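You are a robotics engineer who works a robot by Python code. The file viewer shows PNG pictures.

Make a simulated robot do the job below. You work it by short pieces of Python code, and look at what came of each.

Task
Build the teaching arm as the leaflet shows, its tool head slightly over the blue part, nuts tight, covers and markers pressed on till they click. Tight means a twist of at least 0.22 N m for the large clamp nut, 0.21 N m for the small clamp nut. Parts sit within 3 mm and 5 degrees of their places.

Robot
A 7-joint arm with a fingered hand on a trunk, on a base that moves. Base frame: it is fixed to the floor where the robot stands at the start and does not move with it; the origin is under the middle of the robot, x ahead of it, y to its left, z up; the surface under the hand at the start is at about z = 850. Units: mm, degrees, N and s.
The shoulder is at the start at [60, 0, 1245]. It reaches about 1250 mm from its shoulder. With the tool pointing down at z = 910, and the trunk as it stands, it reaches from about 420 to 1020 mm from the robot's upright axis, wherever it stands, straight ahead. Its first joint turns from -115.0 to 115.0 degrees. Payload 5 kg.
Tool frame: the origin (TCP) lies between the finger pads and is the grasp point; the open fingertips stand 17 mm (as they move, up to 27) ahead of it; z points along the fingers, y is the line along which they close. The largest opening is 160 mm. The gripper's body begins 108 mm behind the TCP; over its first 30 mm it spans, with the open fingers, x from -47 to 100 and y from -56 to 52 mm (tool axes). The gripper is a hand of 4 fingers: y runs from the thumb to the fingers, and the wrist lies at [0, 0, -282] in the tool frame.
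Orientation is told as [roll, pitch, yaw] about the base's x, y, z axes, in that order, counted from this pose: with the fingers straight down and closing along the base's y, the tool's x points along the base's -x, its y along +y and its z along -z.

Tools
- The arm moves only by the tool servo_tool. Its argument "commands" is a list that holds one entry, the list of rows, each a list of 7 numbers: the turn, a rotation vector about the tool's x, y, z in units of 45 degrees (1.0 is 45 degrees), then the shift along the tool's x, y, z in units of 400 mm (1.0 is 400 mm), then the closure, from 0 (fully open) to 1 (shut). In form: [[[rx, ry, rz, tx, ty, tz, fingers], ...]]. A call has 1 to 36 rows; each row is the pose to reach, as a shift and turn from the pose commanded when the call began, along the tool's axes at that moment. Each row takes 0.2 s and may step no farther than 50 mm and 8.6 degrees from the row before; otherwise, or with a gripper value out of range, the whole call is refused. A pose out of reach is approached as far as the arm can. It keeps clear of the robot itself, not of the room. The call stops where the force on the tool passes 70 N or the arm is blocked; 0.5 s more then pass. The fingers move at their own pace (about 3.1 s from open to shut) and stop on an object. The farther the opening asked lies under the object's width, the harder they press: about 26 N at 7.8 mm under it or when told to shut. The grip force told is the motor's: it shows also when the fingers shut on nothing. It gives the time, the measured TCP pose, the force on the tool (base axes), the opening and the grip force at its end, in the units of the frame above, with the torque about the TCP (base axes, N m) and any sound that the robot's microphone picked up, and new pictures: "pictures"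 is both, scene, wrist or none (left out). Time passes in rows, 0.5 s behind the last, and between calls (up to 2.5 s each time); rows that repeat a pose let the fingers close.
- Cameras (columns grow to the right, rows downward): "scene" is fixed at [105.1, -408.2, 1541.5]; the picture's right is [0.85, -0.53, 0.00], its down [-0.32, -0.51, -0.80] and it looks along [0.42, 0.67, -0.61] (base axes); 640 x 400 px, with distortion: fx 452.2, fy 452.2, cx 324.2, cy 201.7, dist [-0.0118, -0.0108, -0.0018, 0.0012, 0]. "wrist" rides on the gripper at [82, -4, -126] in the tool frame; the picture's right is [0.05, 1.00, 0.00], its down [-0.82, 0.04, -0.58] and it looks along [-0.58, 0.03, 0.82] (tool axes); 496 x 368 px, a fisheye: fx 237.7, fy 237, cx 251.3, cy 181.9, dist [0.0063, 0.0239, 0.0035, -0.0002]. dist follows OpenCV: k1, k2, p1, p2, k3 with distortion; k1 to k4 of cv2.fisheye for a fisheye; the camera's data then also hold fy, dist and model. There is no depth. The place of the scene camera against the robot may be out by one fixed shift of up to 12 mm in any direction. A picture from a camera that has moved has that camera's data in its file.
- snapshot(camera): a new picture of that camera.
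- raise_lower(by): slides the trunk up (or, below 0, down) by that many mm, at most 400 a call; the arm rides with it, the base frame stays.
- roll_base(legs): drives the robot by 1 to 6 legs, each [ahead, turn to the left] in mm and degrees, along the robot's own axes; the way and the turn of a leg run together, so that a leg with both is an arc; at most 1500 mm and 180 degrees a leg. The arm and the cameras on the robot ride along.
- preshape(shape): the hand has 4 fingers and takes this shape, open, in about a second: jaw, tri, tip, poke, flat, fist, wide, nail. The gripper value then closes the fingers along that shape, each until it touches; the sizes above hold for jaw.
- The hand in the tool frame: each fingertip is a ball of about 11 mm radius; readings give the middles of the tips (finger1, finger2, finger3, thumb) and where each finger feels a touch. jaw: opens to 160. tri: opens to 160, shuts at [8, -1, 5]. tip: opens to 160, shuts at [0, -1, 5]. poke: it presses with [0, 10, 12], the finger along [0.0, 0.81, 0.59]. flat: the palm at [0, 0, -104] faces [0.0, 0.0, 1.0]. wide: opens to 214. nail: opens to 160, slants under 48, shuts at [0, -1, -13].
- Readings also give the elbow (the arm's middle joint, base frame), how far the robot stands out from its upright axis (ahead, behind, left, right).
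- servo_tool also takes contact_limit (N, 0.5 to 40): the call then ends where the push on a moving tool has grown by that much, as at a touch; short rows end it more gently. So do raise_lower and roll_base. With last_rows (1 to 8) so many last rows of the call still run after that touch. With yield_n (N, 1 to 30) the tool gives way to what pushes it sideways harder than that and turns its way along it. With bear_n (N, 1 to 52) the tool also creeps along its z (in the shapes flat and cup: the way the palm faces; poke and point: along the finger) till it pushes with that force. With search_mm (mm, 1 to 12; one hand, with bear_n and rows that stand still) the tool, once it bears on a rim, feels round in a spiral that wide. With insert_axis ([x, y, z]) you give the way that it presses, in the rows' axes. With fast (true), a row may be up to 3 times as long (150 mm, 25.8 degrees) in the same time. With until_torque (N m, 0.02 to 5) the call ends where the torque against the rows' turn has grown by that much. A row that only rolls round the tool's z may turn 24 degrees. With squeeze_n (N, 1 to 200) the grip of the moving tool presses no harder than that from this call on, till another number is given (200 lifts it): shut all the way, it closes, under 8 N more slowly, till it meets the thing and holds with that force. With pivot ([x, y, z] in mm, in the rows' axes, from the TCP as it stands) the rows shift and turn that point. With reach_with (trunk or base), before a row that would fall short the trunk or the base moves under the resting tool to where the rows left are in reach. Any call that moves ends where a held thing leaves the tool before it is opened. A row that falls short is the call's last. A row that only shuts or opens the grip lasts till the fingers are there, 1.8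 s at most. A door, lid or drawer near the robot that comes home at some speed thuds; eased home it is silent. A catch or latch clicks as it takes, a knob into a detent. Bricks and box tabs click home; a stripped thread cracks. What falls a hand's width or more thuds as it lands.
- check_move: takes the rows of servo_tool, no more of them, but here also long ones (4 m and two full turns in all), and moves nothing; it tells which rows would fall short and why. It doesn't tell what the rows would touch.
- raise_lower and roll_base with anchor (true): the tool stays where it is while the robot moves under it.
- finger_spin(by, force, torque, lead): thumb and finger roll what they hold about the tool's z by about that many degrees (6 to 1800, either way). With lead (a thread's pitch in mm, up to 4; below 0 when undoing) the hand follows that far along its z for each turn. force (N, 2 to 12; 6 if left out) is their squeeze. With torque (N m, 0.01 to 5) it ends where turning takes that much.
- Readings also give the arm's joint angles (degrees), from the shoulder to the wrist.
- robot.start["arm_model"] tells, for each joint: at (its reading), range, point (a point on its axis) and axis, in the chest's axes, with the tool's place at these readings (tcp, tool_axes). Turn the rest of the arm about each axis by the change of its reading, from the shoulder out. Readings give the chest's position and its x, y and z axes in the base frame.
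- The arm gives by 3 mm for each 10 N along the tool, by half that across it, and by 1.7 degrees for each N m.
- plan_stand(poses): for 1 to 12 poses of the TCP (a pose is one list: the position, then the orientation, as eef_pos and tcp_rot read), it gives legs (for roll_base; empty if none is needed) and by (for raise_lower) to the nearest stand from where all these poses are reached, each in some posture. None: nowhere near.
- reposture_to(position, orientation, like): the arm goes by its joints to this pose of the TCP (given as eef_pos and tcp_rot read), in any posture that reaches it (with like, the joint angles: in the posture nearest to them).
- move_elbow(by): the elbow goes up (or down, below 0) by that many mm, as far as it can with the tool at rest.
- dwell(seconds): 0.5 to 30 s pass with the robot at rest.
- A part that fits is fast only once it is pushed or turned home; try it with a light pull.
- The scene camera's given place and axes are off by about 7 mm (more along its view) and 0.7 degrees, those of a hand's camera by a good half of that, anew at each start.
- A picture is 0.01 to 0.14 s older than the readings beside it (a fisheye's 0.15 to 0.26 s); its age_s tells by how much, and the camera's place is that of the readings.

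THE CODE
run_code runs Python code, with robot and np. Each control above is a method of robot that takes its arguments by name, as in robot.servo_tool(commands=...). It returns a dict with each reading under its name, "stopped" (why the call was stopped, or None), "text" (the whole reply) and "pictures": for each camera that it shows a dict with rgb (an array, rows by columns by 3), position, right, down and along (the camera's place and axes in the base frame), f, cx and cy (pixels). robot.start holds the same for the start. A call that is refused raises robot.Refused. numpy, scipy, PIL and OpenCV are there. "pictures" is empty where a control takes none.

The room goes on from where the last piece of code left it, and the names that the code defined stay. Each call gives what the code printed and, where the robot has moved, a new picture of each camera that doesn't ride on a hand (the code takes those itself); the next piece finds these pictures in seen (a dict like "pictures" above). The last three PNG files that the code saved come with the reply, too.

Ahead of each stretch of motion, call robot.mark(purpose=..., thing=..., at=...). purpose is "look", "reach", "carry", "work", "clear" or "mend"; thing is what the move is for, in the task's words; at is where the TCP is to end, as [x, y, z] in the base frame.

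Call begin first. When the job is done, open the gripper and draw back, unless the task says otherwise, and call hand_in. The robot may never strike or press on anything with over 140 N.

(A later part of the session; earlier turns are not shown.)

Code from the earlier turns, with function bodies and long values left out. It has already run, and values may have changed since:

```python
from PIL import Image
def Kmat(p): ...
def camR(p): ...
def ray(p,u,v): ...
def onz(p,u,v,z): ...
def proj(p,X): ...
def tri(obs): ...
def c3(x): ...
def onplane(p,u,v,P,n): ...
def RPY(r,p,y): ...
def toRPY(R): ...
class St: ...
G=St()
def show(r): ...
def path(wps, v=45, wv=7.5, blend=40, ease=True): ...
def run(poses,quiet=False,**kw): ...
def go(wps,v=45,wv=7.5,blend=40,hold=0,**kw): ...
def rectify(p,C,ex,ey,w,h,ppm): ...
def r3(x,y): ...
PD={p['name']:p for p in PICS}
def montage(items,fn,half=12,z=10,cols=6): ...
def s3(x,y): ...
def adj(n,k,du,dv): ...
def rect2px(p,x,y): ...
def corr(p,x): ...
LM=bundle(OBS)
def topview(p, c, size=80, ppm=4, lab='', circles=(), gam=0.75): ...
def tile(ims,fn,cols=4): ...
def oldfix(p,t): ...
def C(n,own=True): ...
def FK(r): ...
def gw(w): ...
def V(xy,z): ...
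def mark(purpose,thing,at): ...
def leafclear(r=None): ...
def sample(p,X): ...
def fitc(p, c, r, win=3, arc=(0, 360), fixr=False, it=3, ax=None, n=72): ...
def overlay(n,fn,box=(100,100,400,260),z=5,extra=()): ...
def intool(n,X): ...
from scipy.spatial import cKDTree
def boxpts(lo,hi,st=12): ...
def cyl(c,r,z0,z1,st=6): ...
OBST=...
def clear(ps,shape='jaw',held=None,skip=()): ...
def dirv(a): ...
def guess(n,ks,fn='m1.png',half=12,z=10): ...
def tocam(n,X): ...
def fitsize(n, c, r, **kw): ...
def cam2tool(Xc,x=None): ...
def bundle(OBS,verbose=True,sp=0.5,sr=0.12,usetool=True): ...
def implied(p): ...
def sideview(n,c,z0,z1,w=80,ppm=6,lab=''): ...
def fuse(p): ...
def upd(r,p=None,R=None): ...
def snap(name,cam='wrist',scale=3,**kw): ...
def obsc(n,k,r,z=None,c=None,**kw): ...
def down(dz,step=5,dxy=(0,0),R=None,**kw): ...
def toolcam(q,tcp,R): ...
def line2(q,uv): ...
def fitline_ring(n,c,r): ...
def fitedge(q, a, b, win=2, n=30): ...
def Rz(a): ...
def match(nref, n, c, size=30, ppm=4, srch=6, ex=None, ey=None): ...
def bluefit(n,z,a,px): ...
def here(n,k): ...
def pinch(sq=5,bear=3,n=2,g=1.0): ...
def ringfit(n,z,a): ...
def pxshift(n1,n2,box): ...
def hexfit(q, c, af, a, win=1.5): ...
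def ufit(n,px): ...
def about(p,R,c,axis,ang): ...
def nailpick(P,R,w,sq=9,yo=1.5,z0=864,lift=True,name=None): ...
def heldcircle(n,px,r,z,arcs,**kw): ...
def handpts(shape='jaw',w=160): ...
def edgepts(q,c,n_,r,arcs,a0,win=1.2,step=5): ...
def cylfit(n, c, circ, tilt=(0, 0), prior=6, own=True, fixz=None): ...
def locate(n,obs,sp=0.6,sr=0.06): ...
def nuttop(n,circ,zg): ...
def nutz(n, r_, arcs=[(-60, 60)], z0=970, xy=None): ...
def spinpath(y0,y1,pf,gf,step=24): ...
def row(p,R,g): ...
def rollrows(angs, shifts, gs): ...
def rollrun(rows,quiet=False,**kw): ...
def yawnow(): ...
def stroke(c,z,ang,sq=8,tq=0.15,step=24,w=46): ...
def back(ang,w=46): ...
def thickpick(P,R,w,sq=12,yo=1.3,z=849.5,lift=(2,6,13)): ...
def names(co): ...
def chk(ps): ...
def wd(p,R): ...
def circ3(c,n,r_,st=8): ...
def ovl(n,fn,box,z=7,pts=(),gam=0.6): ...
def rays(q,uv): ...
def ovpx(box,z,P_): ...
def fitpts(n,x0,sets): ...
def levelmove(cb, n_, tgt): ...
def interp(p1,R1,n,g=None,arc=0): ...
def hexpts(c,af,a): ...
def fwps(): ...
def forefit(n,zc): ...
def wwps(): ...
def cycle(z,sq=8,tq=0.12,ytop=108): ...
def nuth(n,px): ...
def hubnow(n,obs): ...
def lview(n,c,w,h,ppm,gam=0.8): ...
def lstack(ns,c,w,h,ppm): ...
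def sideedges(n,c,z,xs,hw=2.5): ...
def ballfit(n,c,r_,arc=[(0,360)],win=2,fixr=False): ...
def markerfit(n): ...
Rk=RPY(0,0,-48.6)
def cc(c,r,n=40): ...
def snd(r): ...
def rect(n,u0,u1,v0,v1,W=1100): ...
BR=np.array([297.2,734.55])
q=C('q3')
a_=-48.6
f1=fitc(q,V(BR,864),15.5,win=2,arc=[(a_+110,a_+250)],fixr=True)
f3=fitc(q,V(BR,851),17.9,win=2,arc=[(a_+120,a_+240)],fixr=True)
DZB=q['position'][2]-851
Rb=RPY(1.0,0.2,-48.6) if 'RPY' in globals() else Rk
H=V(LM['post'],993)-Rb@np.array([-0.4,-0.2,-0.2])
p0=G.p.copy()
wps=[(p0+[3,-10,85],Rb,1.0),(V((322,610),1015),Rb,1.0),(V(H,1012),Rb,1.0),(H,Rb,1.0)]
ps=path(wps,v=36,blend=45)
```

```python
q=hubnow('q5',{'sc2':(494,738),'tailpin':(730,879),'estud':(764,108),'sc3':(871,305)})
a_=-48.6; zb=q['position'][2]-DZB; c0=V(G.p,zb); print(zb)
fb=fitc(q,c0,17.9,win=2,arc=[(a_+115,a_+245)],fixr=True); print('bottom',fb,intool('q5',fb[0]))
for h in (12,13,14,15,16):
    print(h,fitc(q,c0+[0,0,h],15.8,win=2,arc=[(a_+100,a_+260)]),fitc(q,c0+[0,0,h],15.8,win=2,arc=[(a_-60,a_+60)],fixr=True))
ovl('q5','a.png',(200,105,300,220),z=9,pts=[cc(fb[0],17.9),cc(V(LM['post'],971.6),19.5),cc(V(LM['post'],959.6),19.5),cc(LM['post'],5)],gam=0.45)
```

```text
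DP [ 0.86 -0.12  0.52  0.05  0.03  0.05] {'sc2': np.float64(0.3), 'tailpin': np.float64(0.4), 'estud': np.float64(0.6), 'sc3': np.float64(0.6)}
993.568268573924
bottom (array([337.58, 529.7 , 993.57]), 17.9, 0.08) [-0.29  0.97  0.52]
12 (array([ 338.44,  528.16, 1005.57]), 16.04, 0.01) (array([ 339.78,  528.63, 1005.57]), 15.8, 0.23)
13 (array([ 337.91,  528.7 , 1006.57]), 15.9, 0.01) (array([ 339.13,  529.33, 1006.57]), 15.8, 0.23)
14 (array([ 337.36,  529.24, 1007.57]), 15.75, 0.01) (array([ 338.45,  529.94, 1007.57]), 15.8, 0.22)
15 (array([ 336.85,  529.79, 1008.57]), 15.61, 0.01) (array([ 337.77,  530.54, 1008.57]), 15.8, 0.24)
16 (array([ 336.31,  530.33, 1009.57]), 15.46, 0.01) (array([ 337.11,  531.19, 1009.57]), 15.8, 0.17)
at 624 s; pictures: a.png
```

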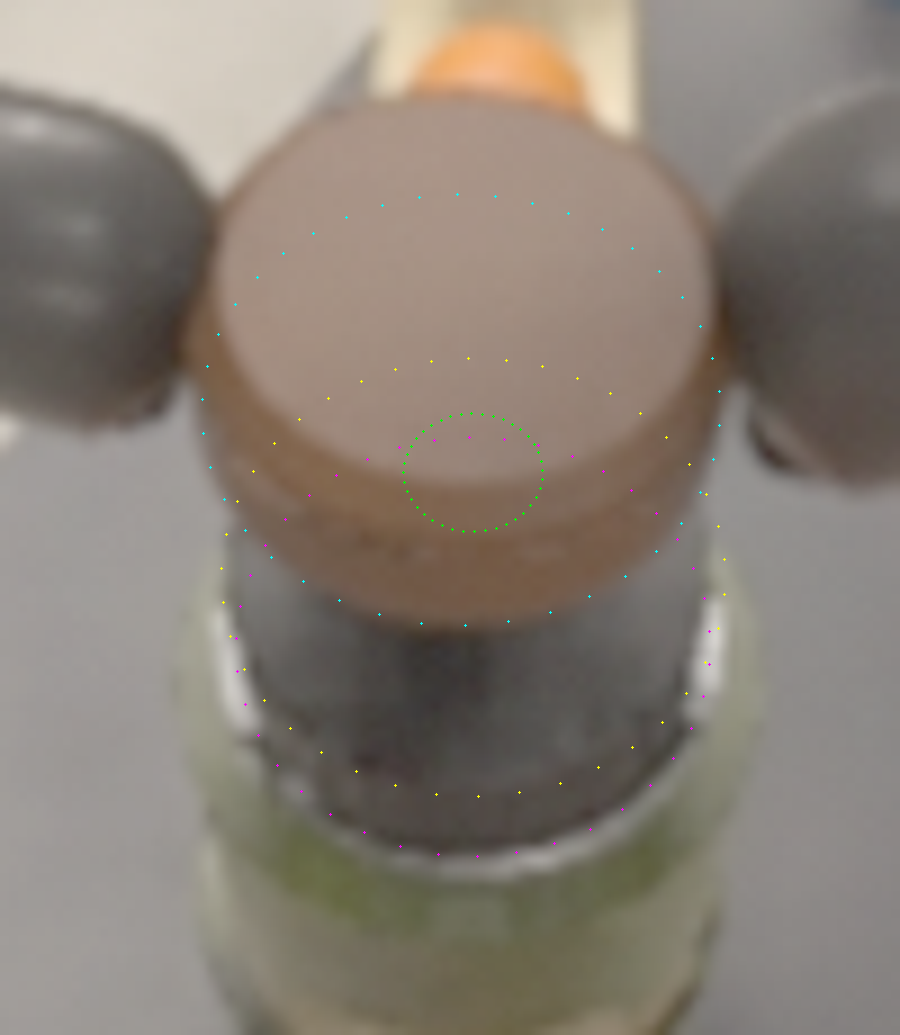

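```python
d=np.array([-1.05,0.45])
mark('work','brown cover onto the main stud',V(G.p[:2]+d,973))
r=down(14,step=1.75,dxy=d,contact_limit=2.5)
snap('q6')
```

```text
t 626.6 pos [336.5, 530.5, 983.2] rot [1.1, 0.1, -48.5] F [0.4, -0.3, 0.3] T [0.02, 0.01, 0.02] w 30.4 gf 9.3 stop stopped in row 8: the force on the tool changed by as much as was asked; the commanded pose now lies on the row's line, as far along as the tool got
    fingertips: [[30.3, 94.3, 3.8], [0.0, 25.3, -12.0], [-29.7, 94.4, 4.0], [0.0, -27.5, -14.0]]
    touch: [-, [0.0, 17.2, -12.0], -, [-1.4, -18.6, -11.6]]
    joint angles: [-50.9, 38.1, -6.2, 132.4, 23.1, 9.5, -13.7]
    joints allow a turn about the tool's z of: [230.0, -250.0]
    stopped in row 8: the force on the tool changed by as much as was asked; the commanded pose now lies on the row's line, as far along as the tool got
at 627 s; pictures: scene, q6.png
```

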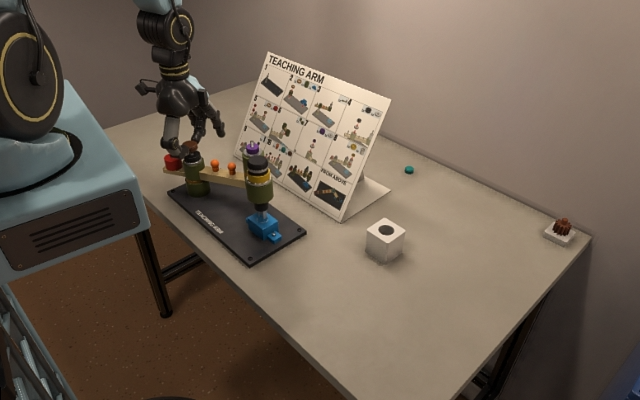

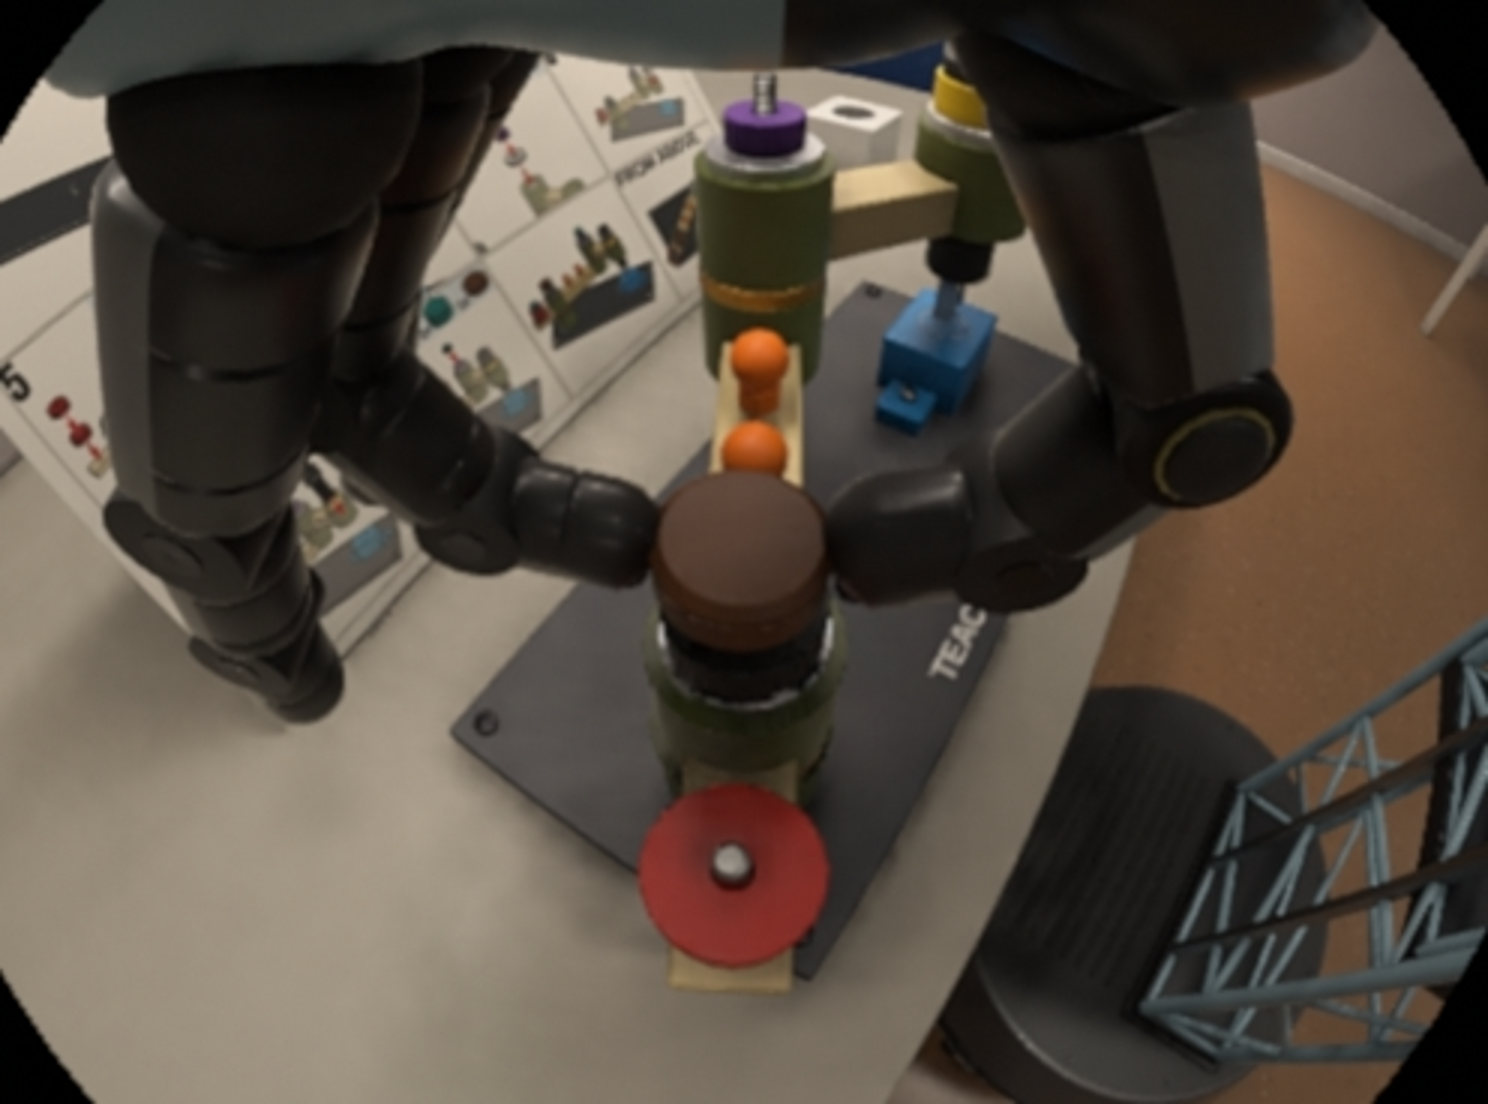

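```python
def brownfit(n,obs):
    q=hubnow(n,obs); a_=-48.6; zb=q['position'][2]-DZB; c0=V(LM['post'],zb)
    fb=fitc(q,c0,17.9,win=2,arc=[(a_+115,a_+245)],fixr=True); ft=fitc(q,c0+[0,0,14],15.75,win=2,arc=[(a_+100,a_+260)],fixr=True)
    fw=fitc(q,V(LM['post'],959.6),19.5,win=1.5,arc=[(a_+100,a_+260)],fixr=False)
    print('bottom',fb,'top',ft,'nut',fw,intool(n,fb[0]),intool(n,ft[0]))
    ovl(n,'a.png',(200,105,300,220),z=9,pts=[cc(fb[0],17.9),cc(ft[0],15.75),cc(V(LM['post'],959.6),19.5)],gam=0.45)
    return fb[0],ft[0]
brownfit('q5',{'sc2':(494,738),'tailpin':(730,879),'estud':(764,108),'sc3':(871,305)})
brownfit('q6',{'sc2':(486,722),'tailpin':(731,859),'sc3':(873,290)})
```

```text
DP [ 0.86 -0.12  0.52  0.05  0.03  0.05] {'sc2': np.float64(0.3), 'tailpin': np.float64(0.4), 'estud': np.float64(0.6), 'sc3': np.float64(0.6)}
bottom (array([337.58, 529.69, 993.57]), 17.9, 0.08) top (array([ 337.37,  529.25, 1007.57]), 15.75, 0.01) nut (array([335.77, 530.24, 959.6 ]), 19.02, 0.16) [-0.29  0.97  0.52] [ -0.5    0.76 -13.49]
DP [ 0.83 -1.21  0.09  0.04 -0.01  0.01] {'sc2': np.float64(0.4), 'tailpin': np.float64(0.3), 'sc3': np.float64(0.2)}
bottom (array([336.75, 531.48, 982.72]), 17.9, 0.09) top (array([336.39, 531.3 , 996.72]), 15.75, 0.08) nut (array([335.92, 530.7 , 959.6 ]), 18.93, 0.19) [0.63 0.92 0.72] [  0.72   0.76 -13.28]
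at 627 s; pictures: a.png
```

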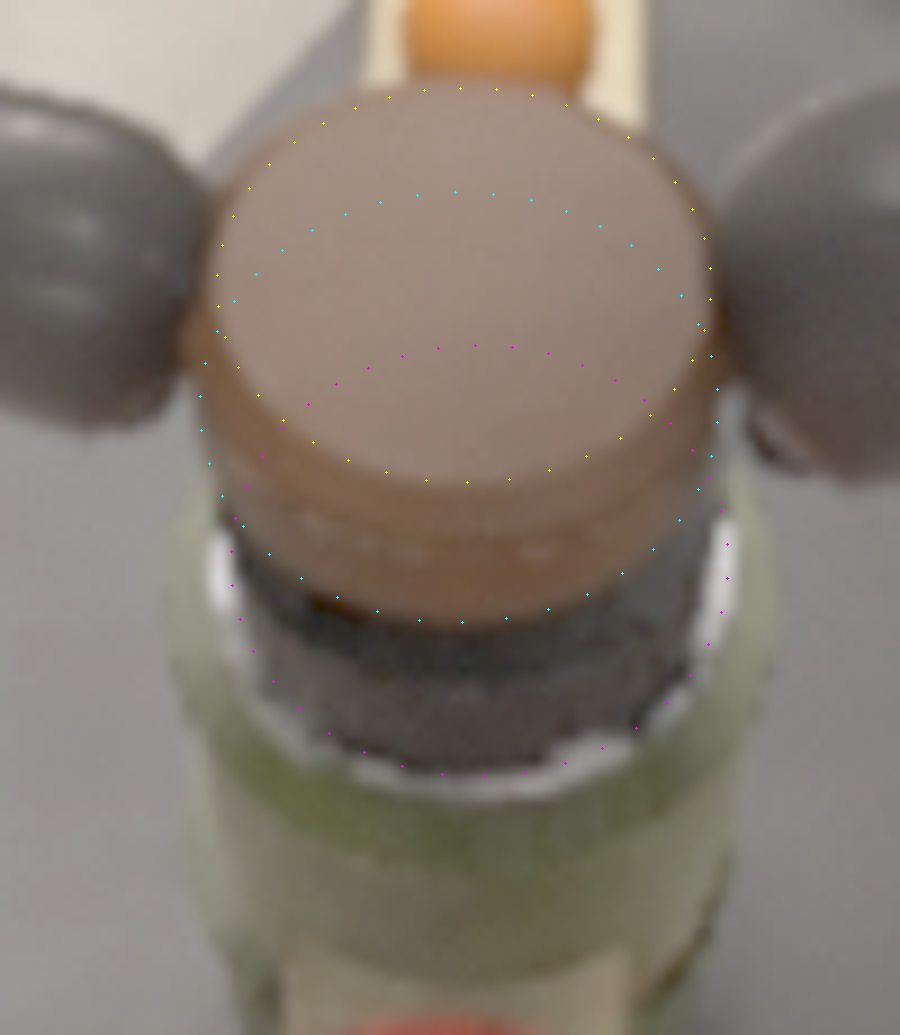

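```python
p0=G.p.copy(); d=np.array([-0.6,-1.1,0])
r=run([(p0+d*0.5,Rb,1.0),(p0+d,Rb,1.0)]+[(p0+d,Rb,1.0)]*4,bear_n=2.5)
print(snd(r)); snap('q7')
```

```text
t 628.3 pos [336.6, 529.3, 980.1] rot [0.9, 0.4, -49.0] F [1.4, -1.0, 0.9] T [-0.01, 0.01, 0.0] w 30.3 gf 10.4 stop None
    mean force: [1.1, -0.22, 0.74]
    fingertips: [[30.3, 94.3, 3.8], [0.0, 25.3, -12.0], [-29.7, 94.4, 4.0], [0.0, -27.5, -14.0]]
    touch: [-, [0.1, 17.5, -12.1], -, [-1.4, -18.9, -12.1]]
    joint angles: [-49.7, 38.4, -5.3, 132.4, 23.4, 9.1, -13.9]
    joints allow a turn about the tool's z of: [230.0, -250.0]
[]
at 628 s; pictures: scene, q7.png
```

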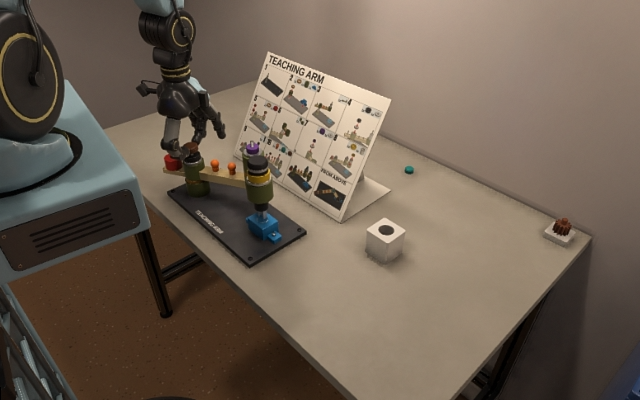

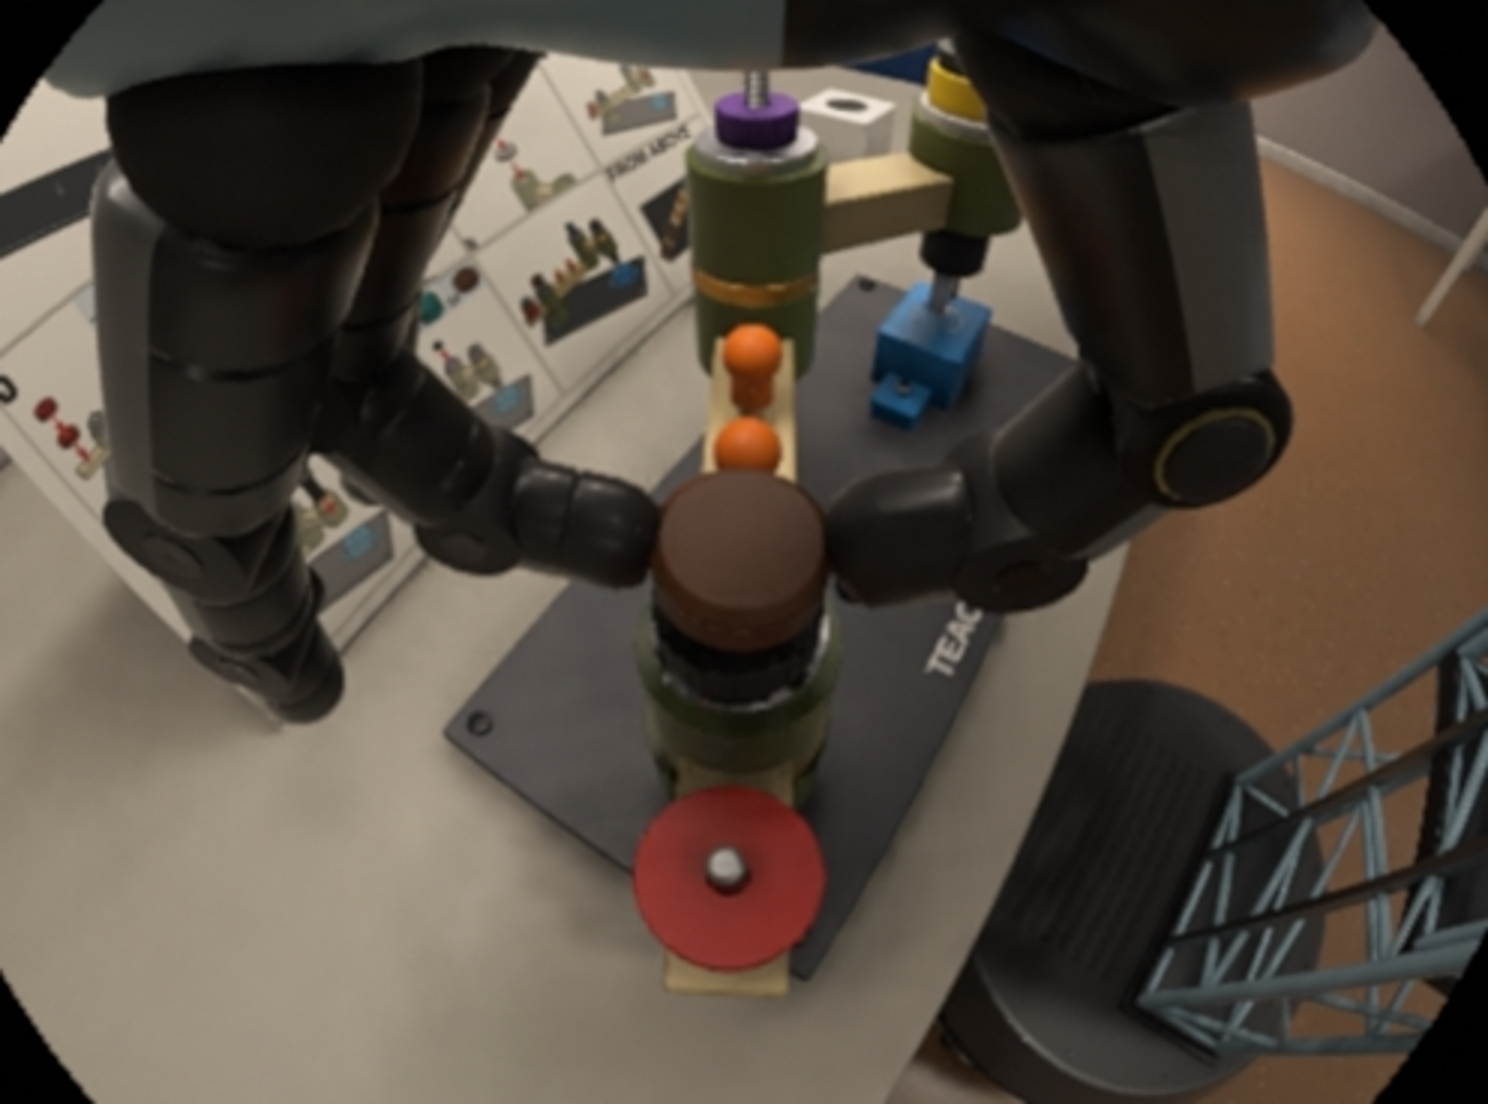

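```python
r=down(12,step=1.5,dxy=(0.3,-0.1),contact_limit=10,squeeze_n=14)
print(snd(r)); snap('q8')
```

```text
t 630.7 pos [337.2, 528.6, 972.7] rot [0.8, 0.5, -49.0] F [1.6, -1.2, 4.3] T [0.0, -0.01, -0.01] w 30.7 gf 14.0 stop stopped in row 8: the force on the tool changed by as much as was asked; the commanded pose now lies on the row's line, as far along as the tool got
    fingertips: [[30.3, 94.3, 3.8], [0.6, 25.8, -11.3], [-29.7, 94.4, 4.0], [0.3, -27.2, -15.3]]
    touch: [-, [-0.2, 17.6, -12.3], -, [-0.9, -17.1, -14.8]]
    joint angles: [-48.9, 39.3, -4.6, 132.3, 23.3, 8.3, -14.1]
    joints allow a turn about the tool's z of: [230.0, -250.0]
    heard: snap
    stopped in row 8: the force on the tool changed by as much as was asked; the commanded pose now lies on the row's line, as far along as the tool got
['heard: snap']
at 631 s; pictures: scene, q8.png
```

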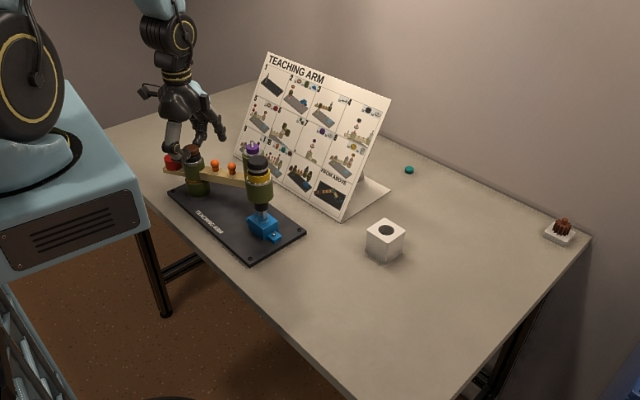

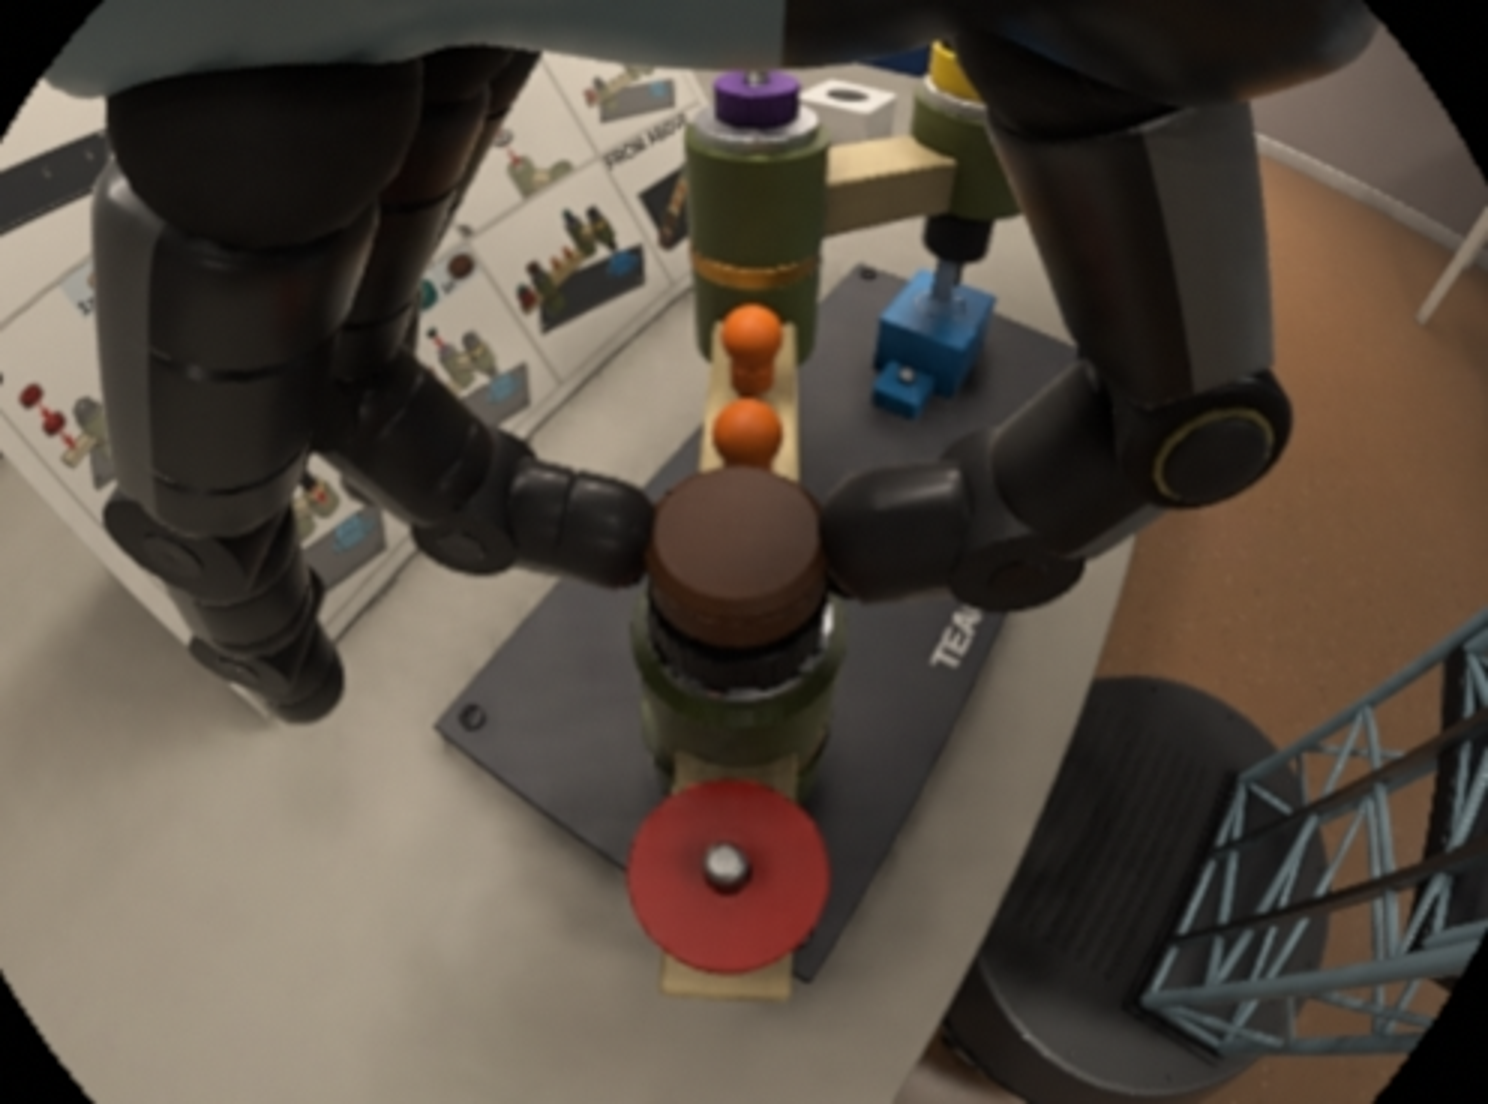

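```python
p0=G.p.copy()
r=run([(p0+[0,0,z],G.R,1.0) for z in (0.7,1.4,2.1,2.8,3.4,4.0)],contact_limit=6.5)
print(snd(r),G.p,G.mp)
print(list(OBST))
```

```text
t 632.0 pos [337.8, 527.8, 974.5] rot [0.6, 0.5, -49.1] F [3.5, -2.5, -1.9] T [0.01, 0.1, 0.0] w 29.8 gf 13.6 stop None
    fingertips: [[30.3, 94.3, 3.8], [0.6, 25.8, -11.3], [-29.7, 94.4, 4.0], [0.3, -27.2, -15.3]]
    touch: [-, [0.4, 17.7, -12.8], -, [-1.3, -16.6, -12.1]]
    joint angles: [-49.2, 39.1, -4.8, 132.2, 23.3, 8.6, -13.9]
    joints allow a turn about the tool's z of: [230.0, -250.0]
[] [337.32 528.45 974.97] [337.32 528.45 974.97]
['leaflet', 'post', 'wall', 'blue', 'link', 'epost', 'or1', 'brown', 'plate', 'reds', 'fore', 'foot', 'gear', 'stand']
at 632 s; pictures: scene
```

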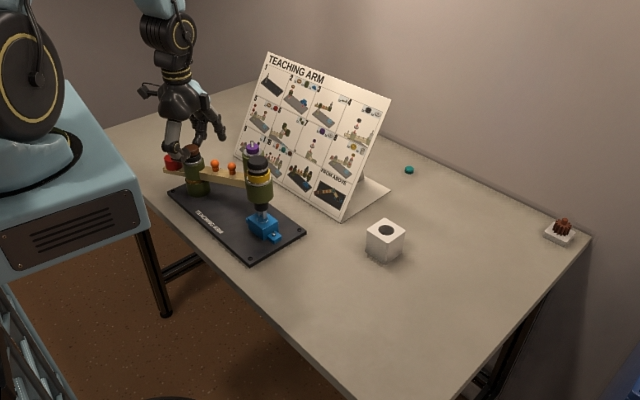

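```python
snap('q9')
def crop(n,box,z=8,gam=0.45):
    return Image.fromarray((255*(PD[n]['rgb']/255.)**gam).astype(np.uint8)).crop(box).resize(((box[2]-box[0])*z,(box[3]-box[1])*z),Image.BICUBIC).rotate(180)
im=Image.new('RGB',(1600,900)); im.paste(crop('q8',(200,105,300,217)),(0,0)); im.paste(crop('q9',(200,105,300,217)),(800,0)); im.save('b.png')
for n in ('q8','q9'):
    q=C(n); a_=-48.6
    fw=fitc(q,V(LM['post'],959.6),19.0,win=2,arc=[(a_+100,a_+260)],fixr=True); ft=fitc(q,V(LM['post'],987.5),15.75,win=2.5,arc=[(a_+100,a_+260)],fixr=True)
    print(n,fw,ft,(ft[0]-fw[0])@dirv(a_))
```

```text
q8 (array([336.19, 531.42, 959.6 ]), 19.0, 0.49) (array([338.24, 528.36, 987.5 ]), 15.75, 0.07) 3.658885567401345
q9 (array([336.22, 530.14, 959.6 ]), 19.0, 0.31) (array([338.6 , 528.17, 987.5 ]), 15.75, 0.07) 3.045067322297817
at 632 s; pictures: q9.png, b.png
```

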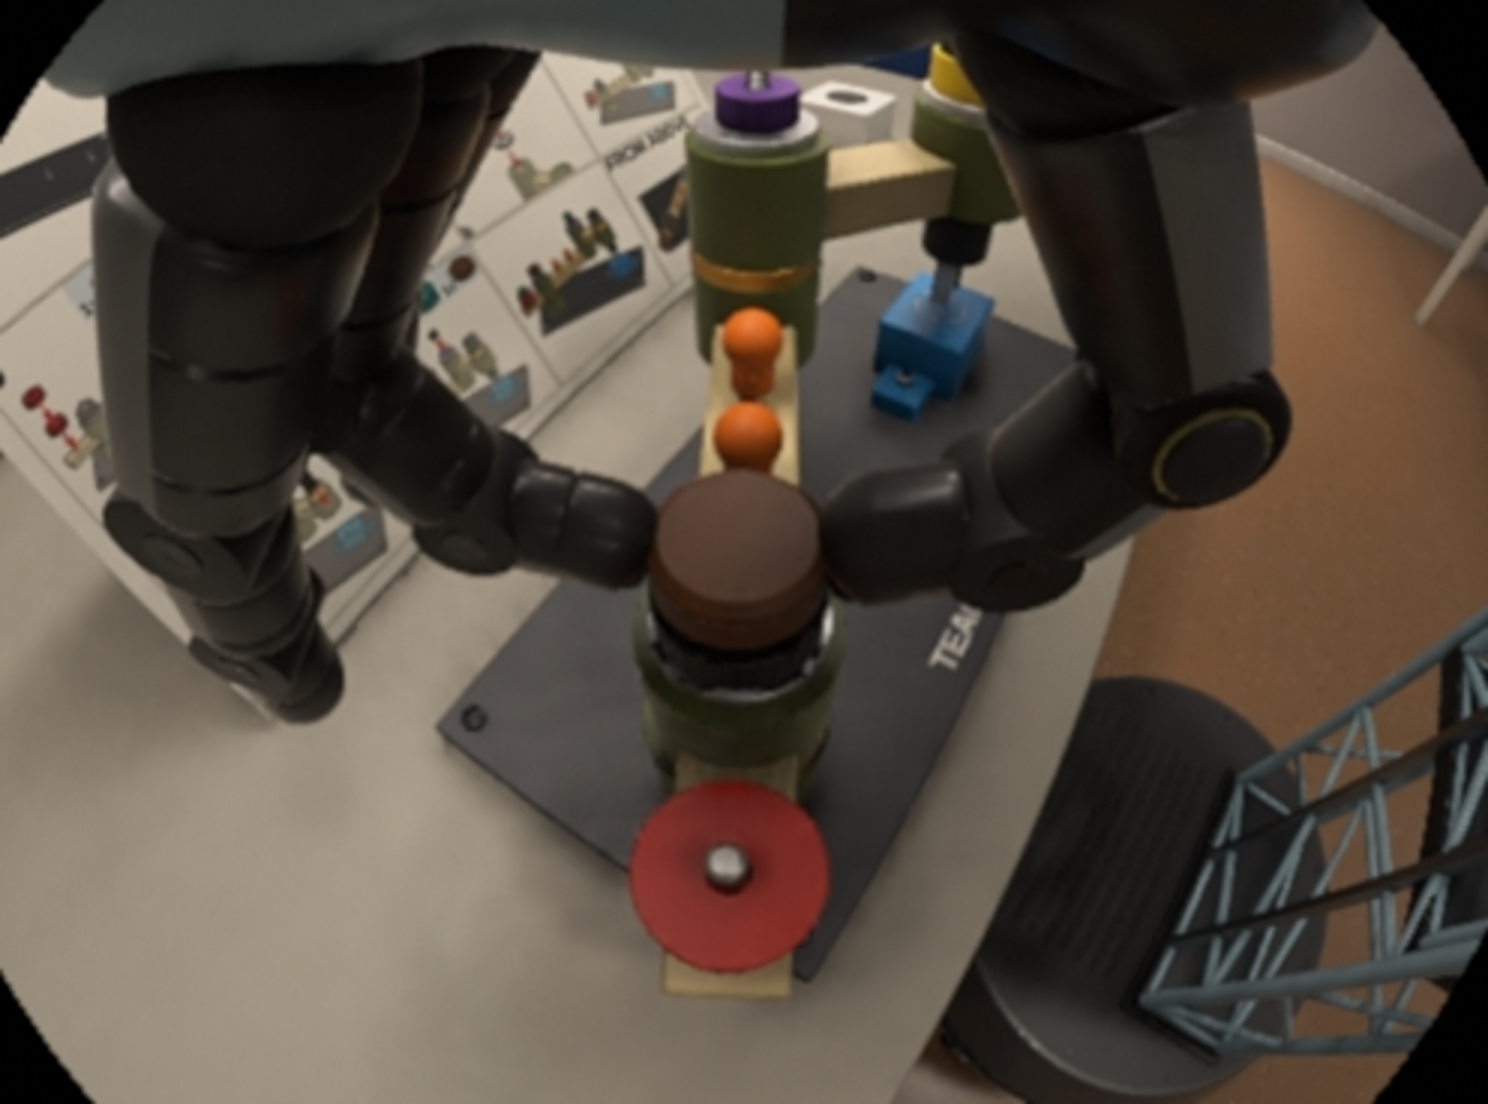

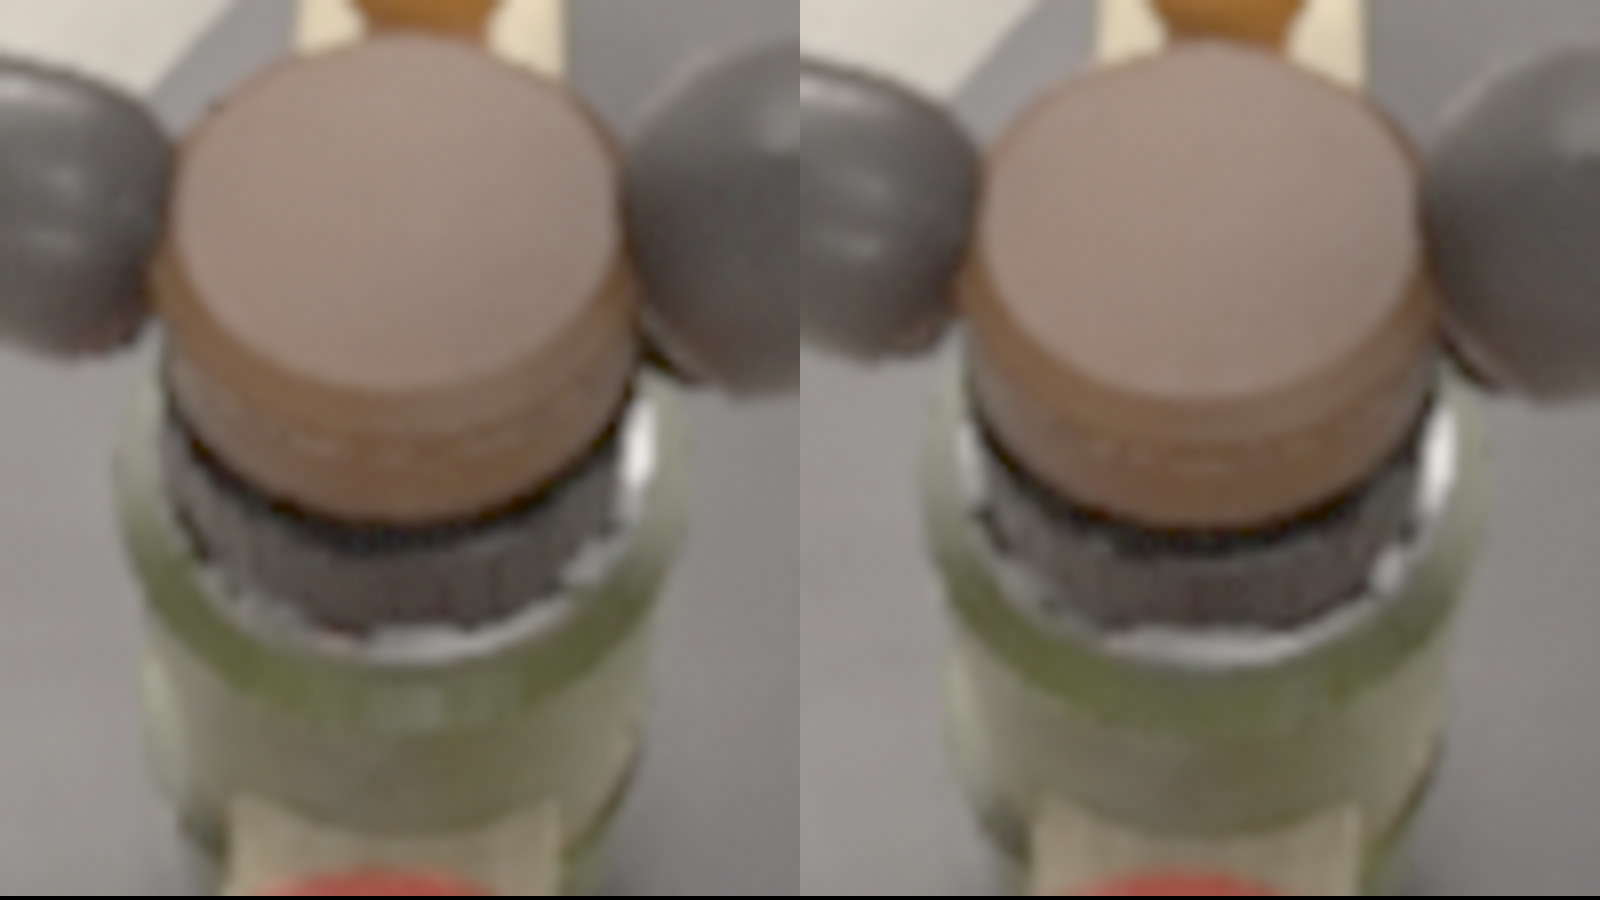

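```python
for k in ('or1','brown'): OBST.pop(k,None)
Rt=RPY(0,0,0); T2=np.array([757.3,556.2]); H=V(T2,905)+Rt@np.array([0,1.4,0])
p0=G.p.copy()
wps=[(p0+[3,0,60],RPY(0,0,-45),gw(44)),(V((500,548),1175),RPY(0,0,-25),gw(40)),(V((700,560),1200),RPY(0,0,-5),gw(36)),(V((798,563),1140),Rt,gw(34)),(V((795,563),975),Rt,gw(34)),(H,Rt,gw(34))]
ps=path(wps,v=46,blend=60); print(len(ps),clear(ps,'nail'),[round(wd(p,R)) for p,R,g in ps]); chk(ps)
print(clear([(V(T2,850),Rt,gw(34))],'nail'))
```

```text
19 {'leaflet': 28, 'post': 15, 'wall': 39, 'link': 55, 'epost': 102, 'reds': 53, 'foot': 53} [468, 479, 503, 532, 563, 598, 636, 675, 714, 754, 792, 825, 848, 855, 855, 854, 847, 836, 833]
every row is in reach
fingertips at the last pose, as now bent (base frame): [[727.0, 653.0, 904.0], [757.0, 585.0, 920.0], [787.0, 655.0, 904.0], [757.0, 532.0, 923.0]]
{'leaflet': 49, 'wall': 79, 'foot': 22}
at 632 s; pictures: scene
```

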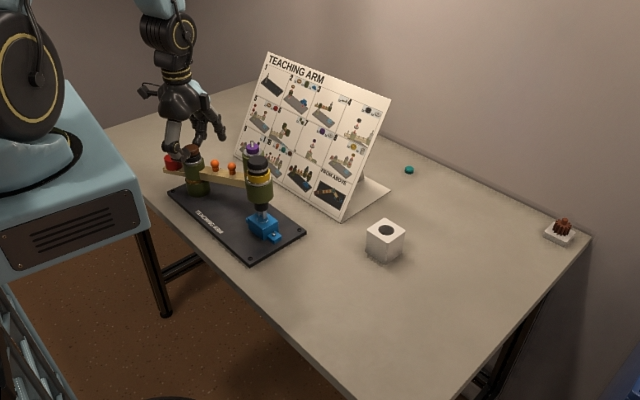

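```python
def rowclear(ps,k='leaflet',shape='nail'):
    T=cKDTree(OBST[k]); return [round(T.query(p+handpts(shape,160*(1-g))@R.T)[0].min()) for p,R,g in ps]
print(rowclear(ps))
wps=[(p0+[3,0,60],RPY(0,0,-45),gw(44)),(V((480,545),1180),RPY(0,0,-22),gw(40)),(V((700,555),1212),RPY(0,0,-3),gw(36)),(V((803,558),1150),Rt,gw(34)),(V((800,558),955),Rt,gw(34)),(V(H,900),Rt,gw(34))]
ps=path(wps,v=46,blend=55); print(len(ps),clear(ps,'nail')); print(rowclear(ps)); print(rowclear(ps,'wall'))
```

```text
[93, 101, 94, 83, 72, 59, 58, 65, 70, 73, 70, 82, 99, 77, 42, 33, 28, 30, 30]
20 {'leaflet': 33, 'post': 14, 'wall': 36, 'link': 55, 'epost': 102, 'reds': 53, 'foot': 50}
[93, 103, 100, 94, 88, 79, 71, 72, 78, 84, 82, 85, 100, 108, 70, 42, 38, 38, 35, 33]
[431, 418, 396, 370, 345, 317, 282, 245, 207, 171, 134, 93, 57, 38, 36, 36, 38, 50, 70, 79]
at 632 s; pictures: none, as the robot has not moved
```

```python
p0=G.p.copy(); R_=G.R.copy()
mark('clear','brown cover',p0+[0,0,30])
r=run([(p0,R_,gw(40)),(p0,R_,gw(45)),(p0+[0,0,3],R_,gw(45)),(p0+[0,0,14],R_,gw(45))],quiet=True)
mark('reach','teal cover',V(T2,850))
ps=path(wps,v=46,blend=55)
r=run(ps+[ps[-1]]*2); print(leafclear(r))
snap('t1')
```

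```text
t 638.8 pos [757.8, 558.4, 900.1] rot [0.2, -0.2, -0.1] F [-0.8, -1.1, 0.2] T [-0.01, 0.0, 0.03] w 34.4 gf 0.1 stop None
    mean force: [0.0, 0.15, -0.18]
    fingertips: [[30.2, 124.4, -14.7], [-0.8, 28.0, -12.3], [-29.9, 124.3, -15.1], [0.5, -29.9, -13.9]]
    joint angles: [-26.1, 67.5, -4.6, 70.7, 6.5, 41.9, -65.9]
    joints allow a turn about the tool's z of: [270.0, -140.0]
[115, 101]
at 639 s; pictures: scene, t1.png
```

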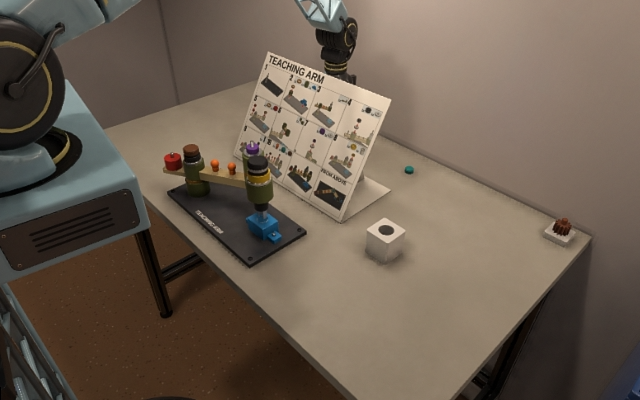

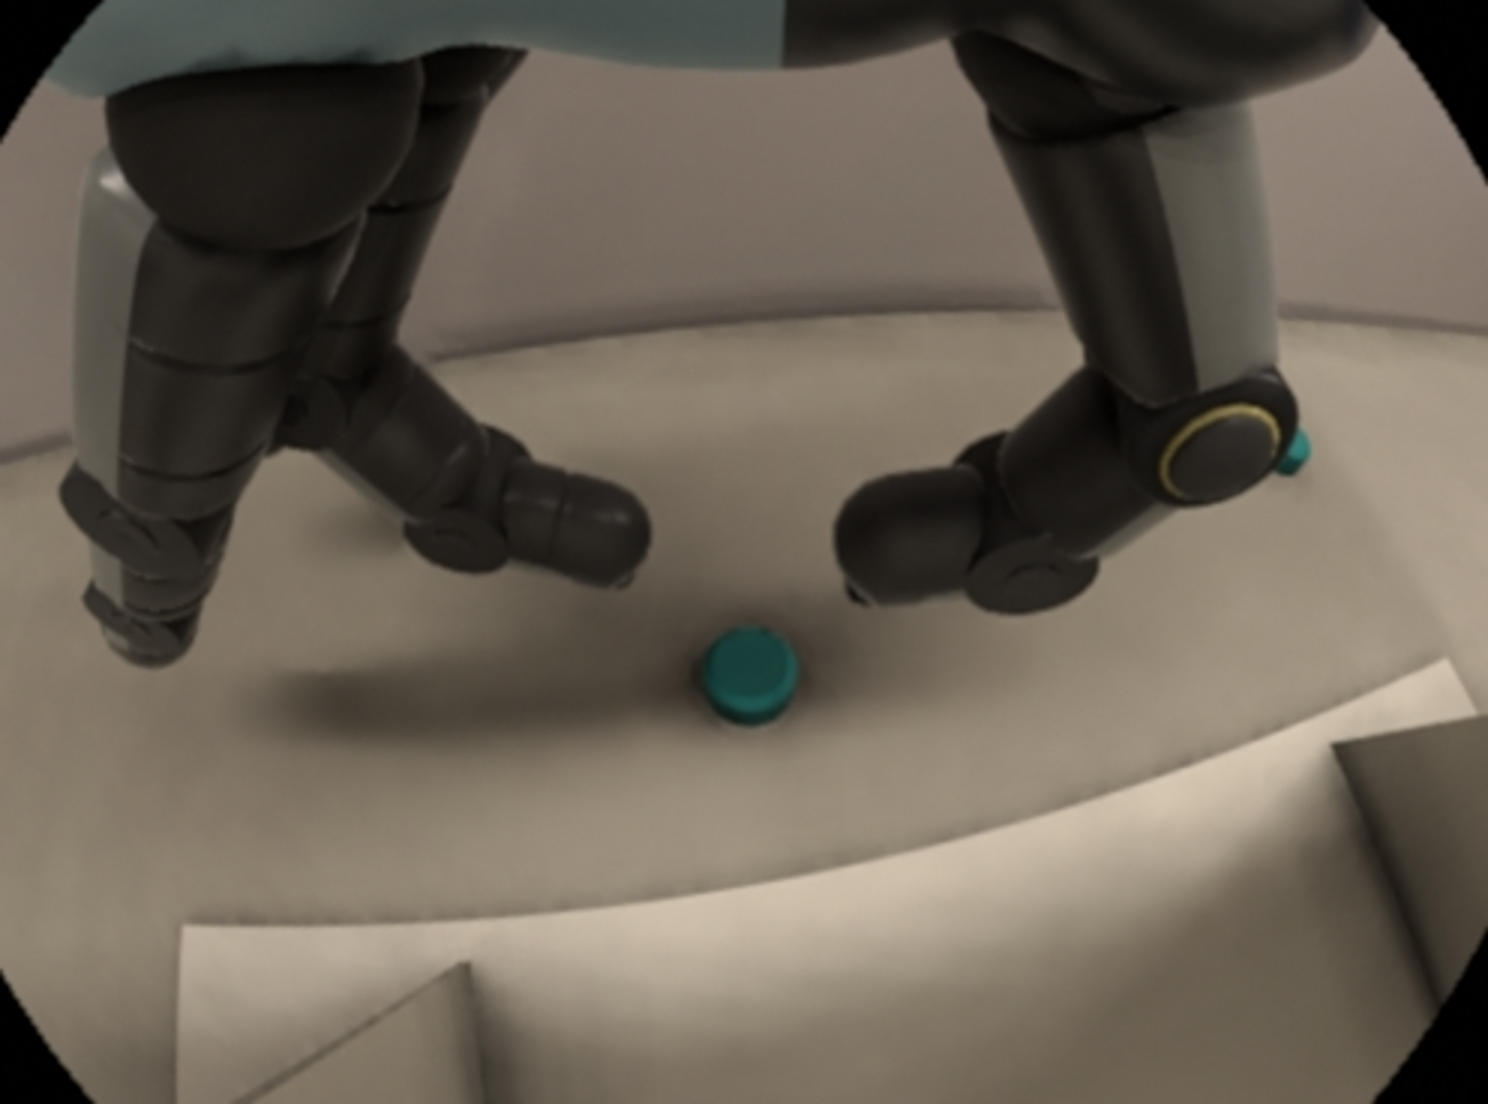

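```python
q=C('t1'); a_=0
c0=onz(q,*r3(750,668),864); print(c0)
fb=fitc(q,V(c0,851),12,win=2.5,arc=[(a_+105,a_+255)]); print('bottom',fb)
for z in (860,861,862,863,864,865):
    print(z,fitc(q,V(c0,z),12,win=2,arc=[(a_-85,a_+85)]),fitc(q,V(c0,z),9.8,win=1.2,arc=[(a_+100,a_+260)]))
ovl('t1','a.png',(220,117,272,167),z=17,pts=[cc(fb[0],fb[1])],gam=0.5)
# same in o2 (side view)
q=C('o2'); c=V(fb[0],851)
print(proj(q,np.array([c,c+[0,0,14]])))
ovl('o2','b.png',(213,314,245,342),z=28,pts=[cc(c,12),cc(c+[0,0,11.5],12),cc(c+[0,0,14],9.8)],gam=0.6)
```

```text
[755.47 556.28 864.  ]
bottom (array([756.74, 556.36, 851.  ]), 11.77, 0.07)
860 (array([757.06, 556.34, 860.  ]), 12.3, 0.14) (array([757.48, 556.42, 860.  ]), 12.08, 0.1)
861 (array([756.58, 556.35, 861.  ]), 12.21, 0.13) (array([756.96, 556.4 , 861.  ]), 11.99, 0.11)
862 (array([756.1 , 556.34, 862.  ]), 12.12, 0.14) (array([756.47, 556.4 , 862.  ]), 11.92, 0.12)
863 (array([755.55, 556.35, 863.  ]), 12.07, 0.13) (array([755.96, 556.41, 863.  ]), 11.84, 0.1)
864 (array([755.07, 556.35, 864.  ]), 11.98, 0.13) (array([755.43, 556.4 , 864.  ]), 11.74, 0.13)
865 (array([754.59, 556.35, 865.  ]), 11.91, 0.13) (array([756.72, 556.53, 865.  ]), 9.65, 0.12)
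[[228.43 325.92]
 [227.97 333.51]]
at 639 s; pictures: a.png, b.png
```

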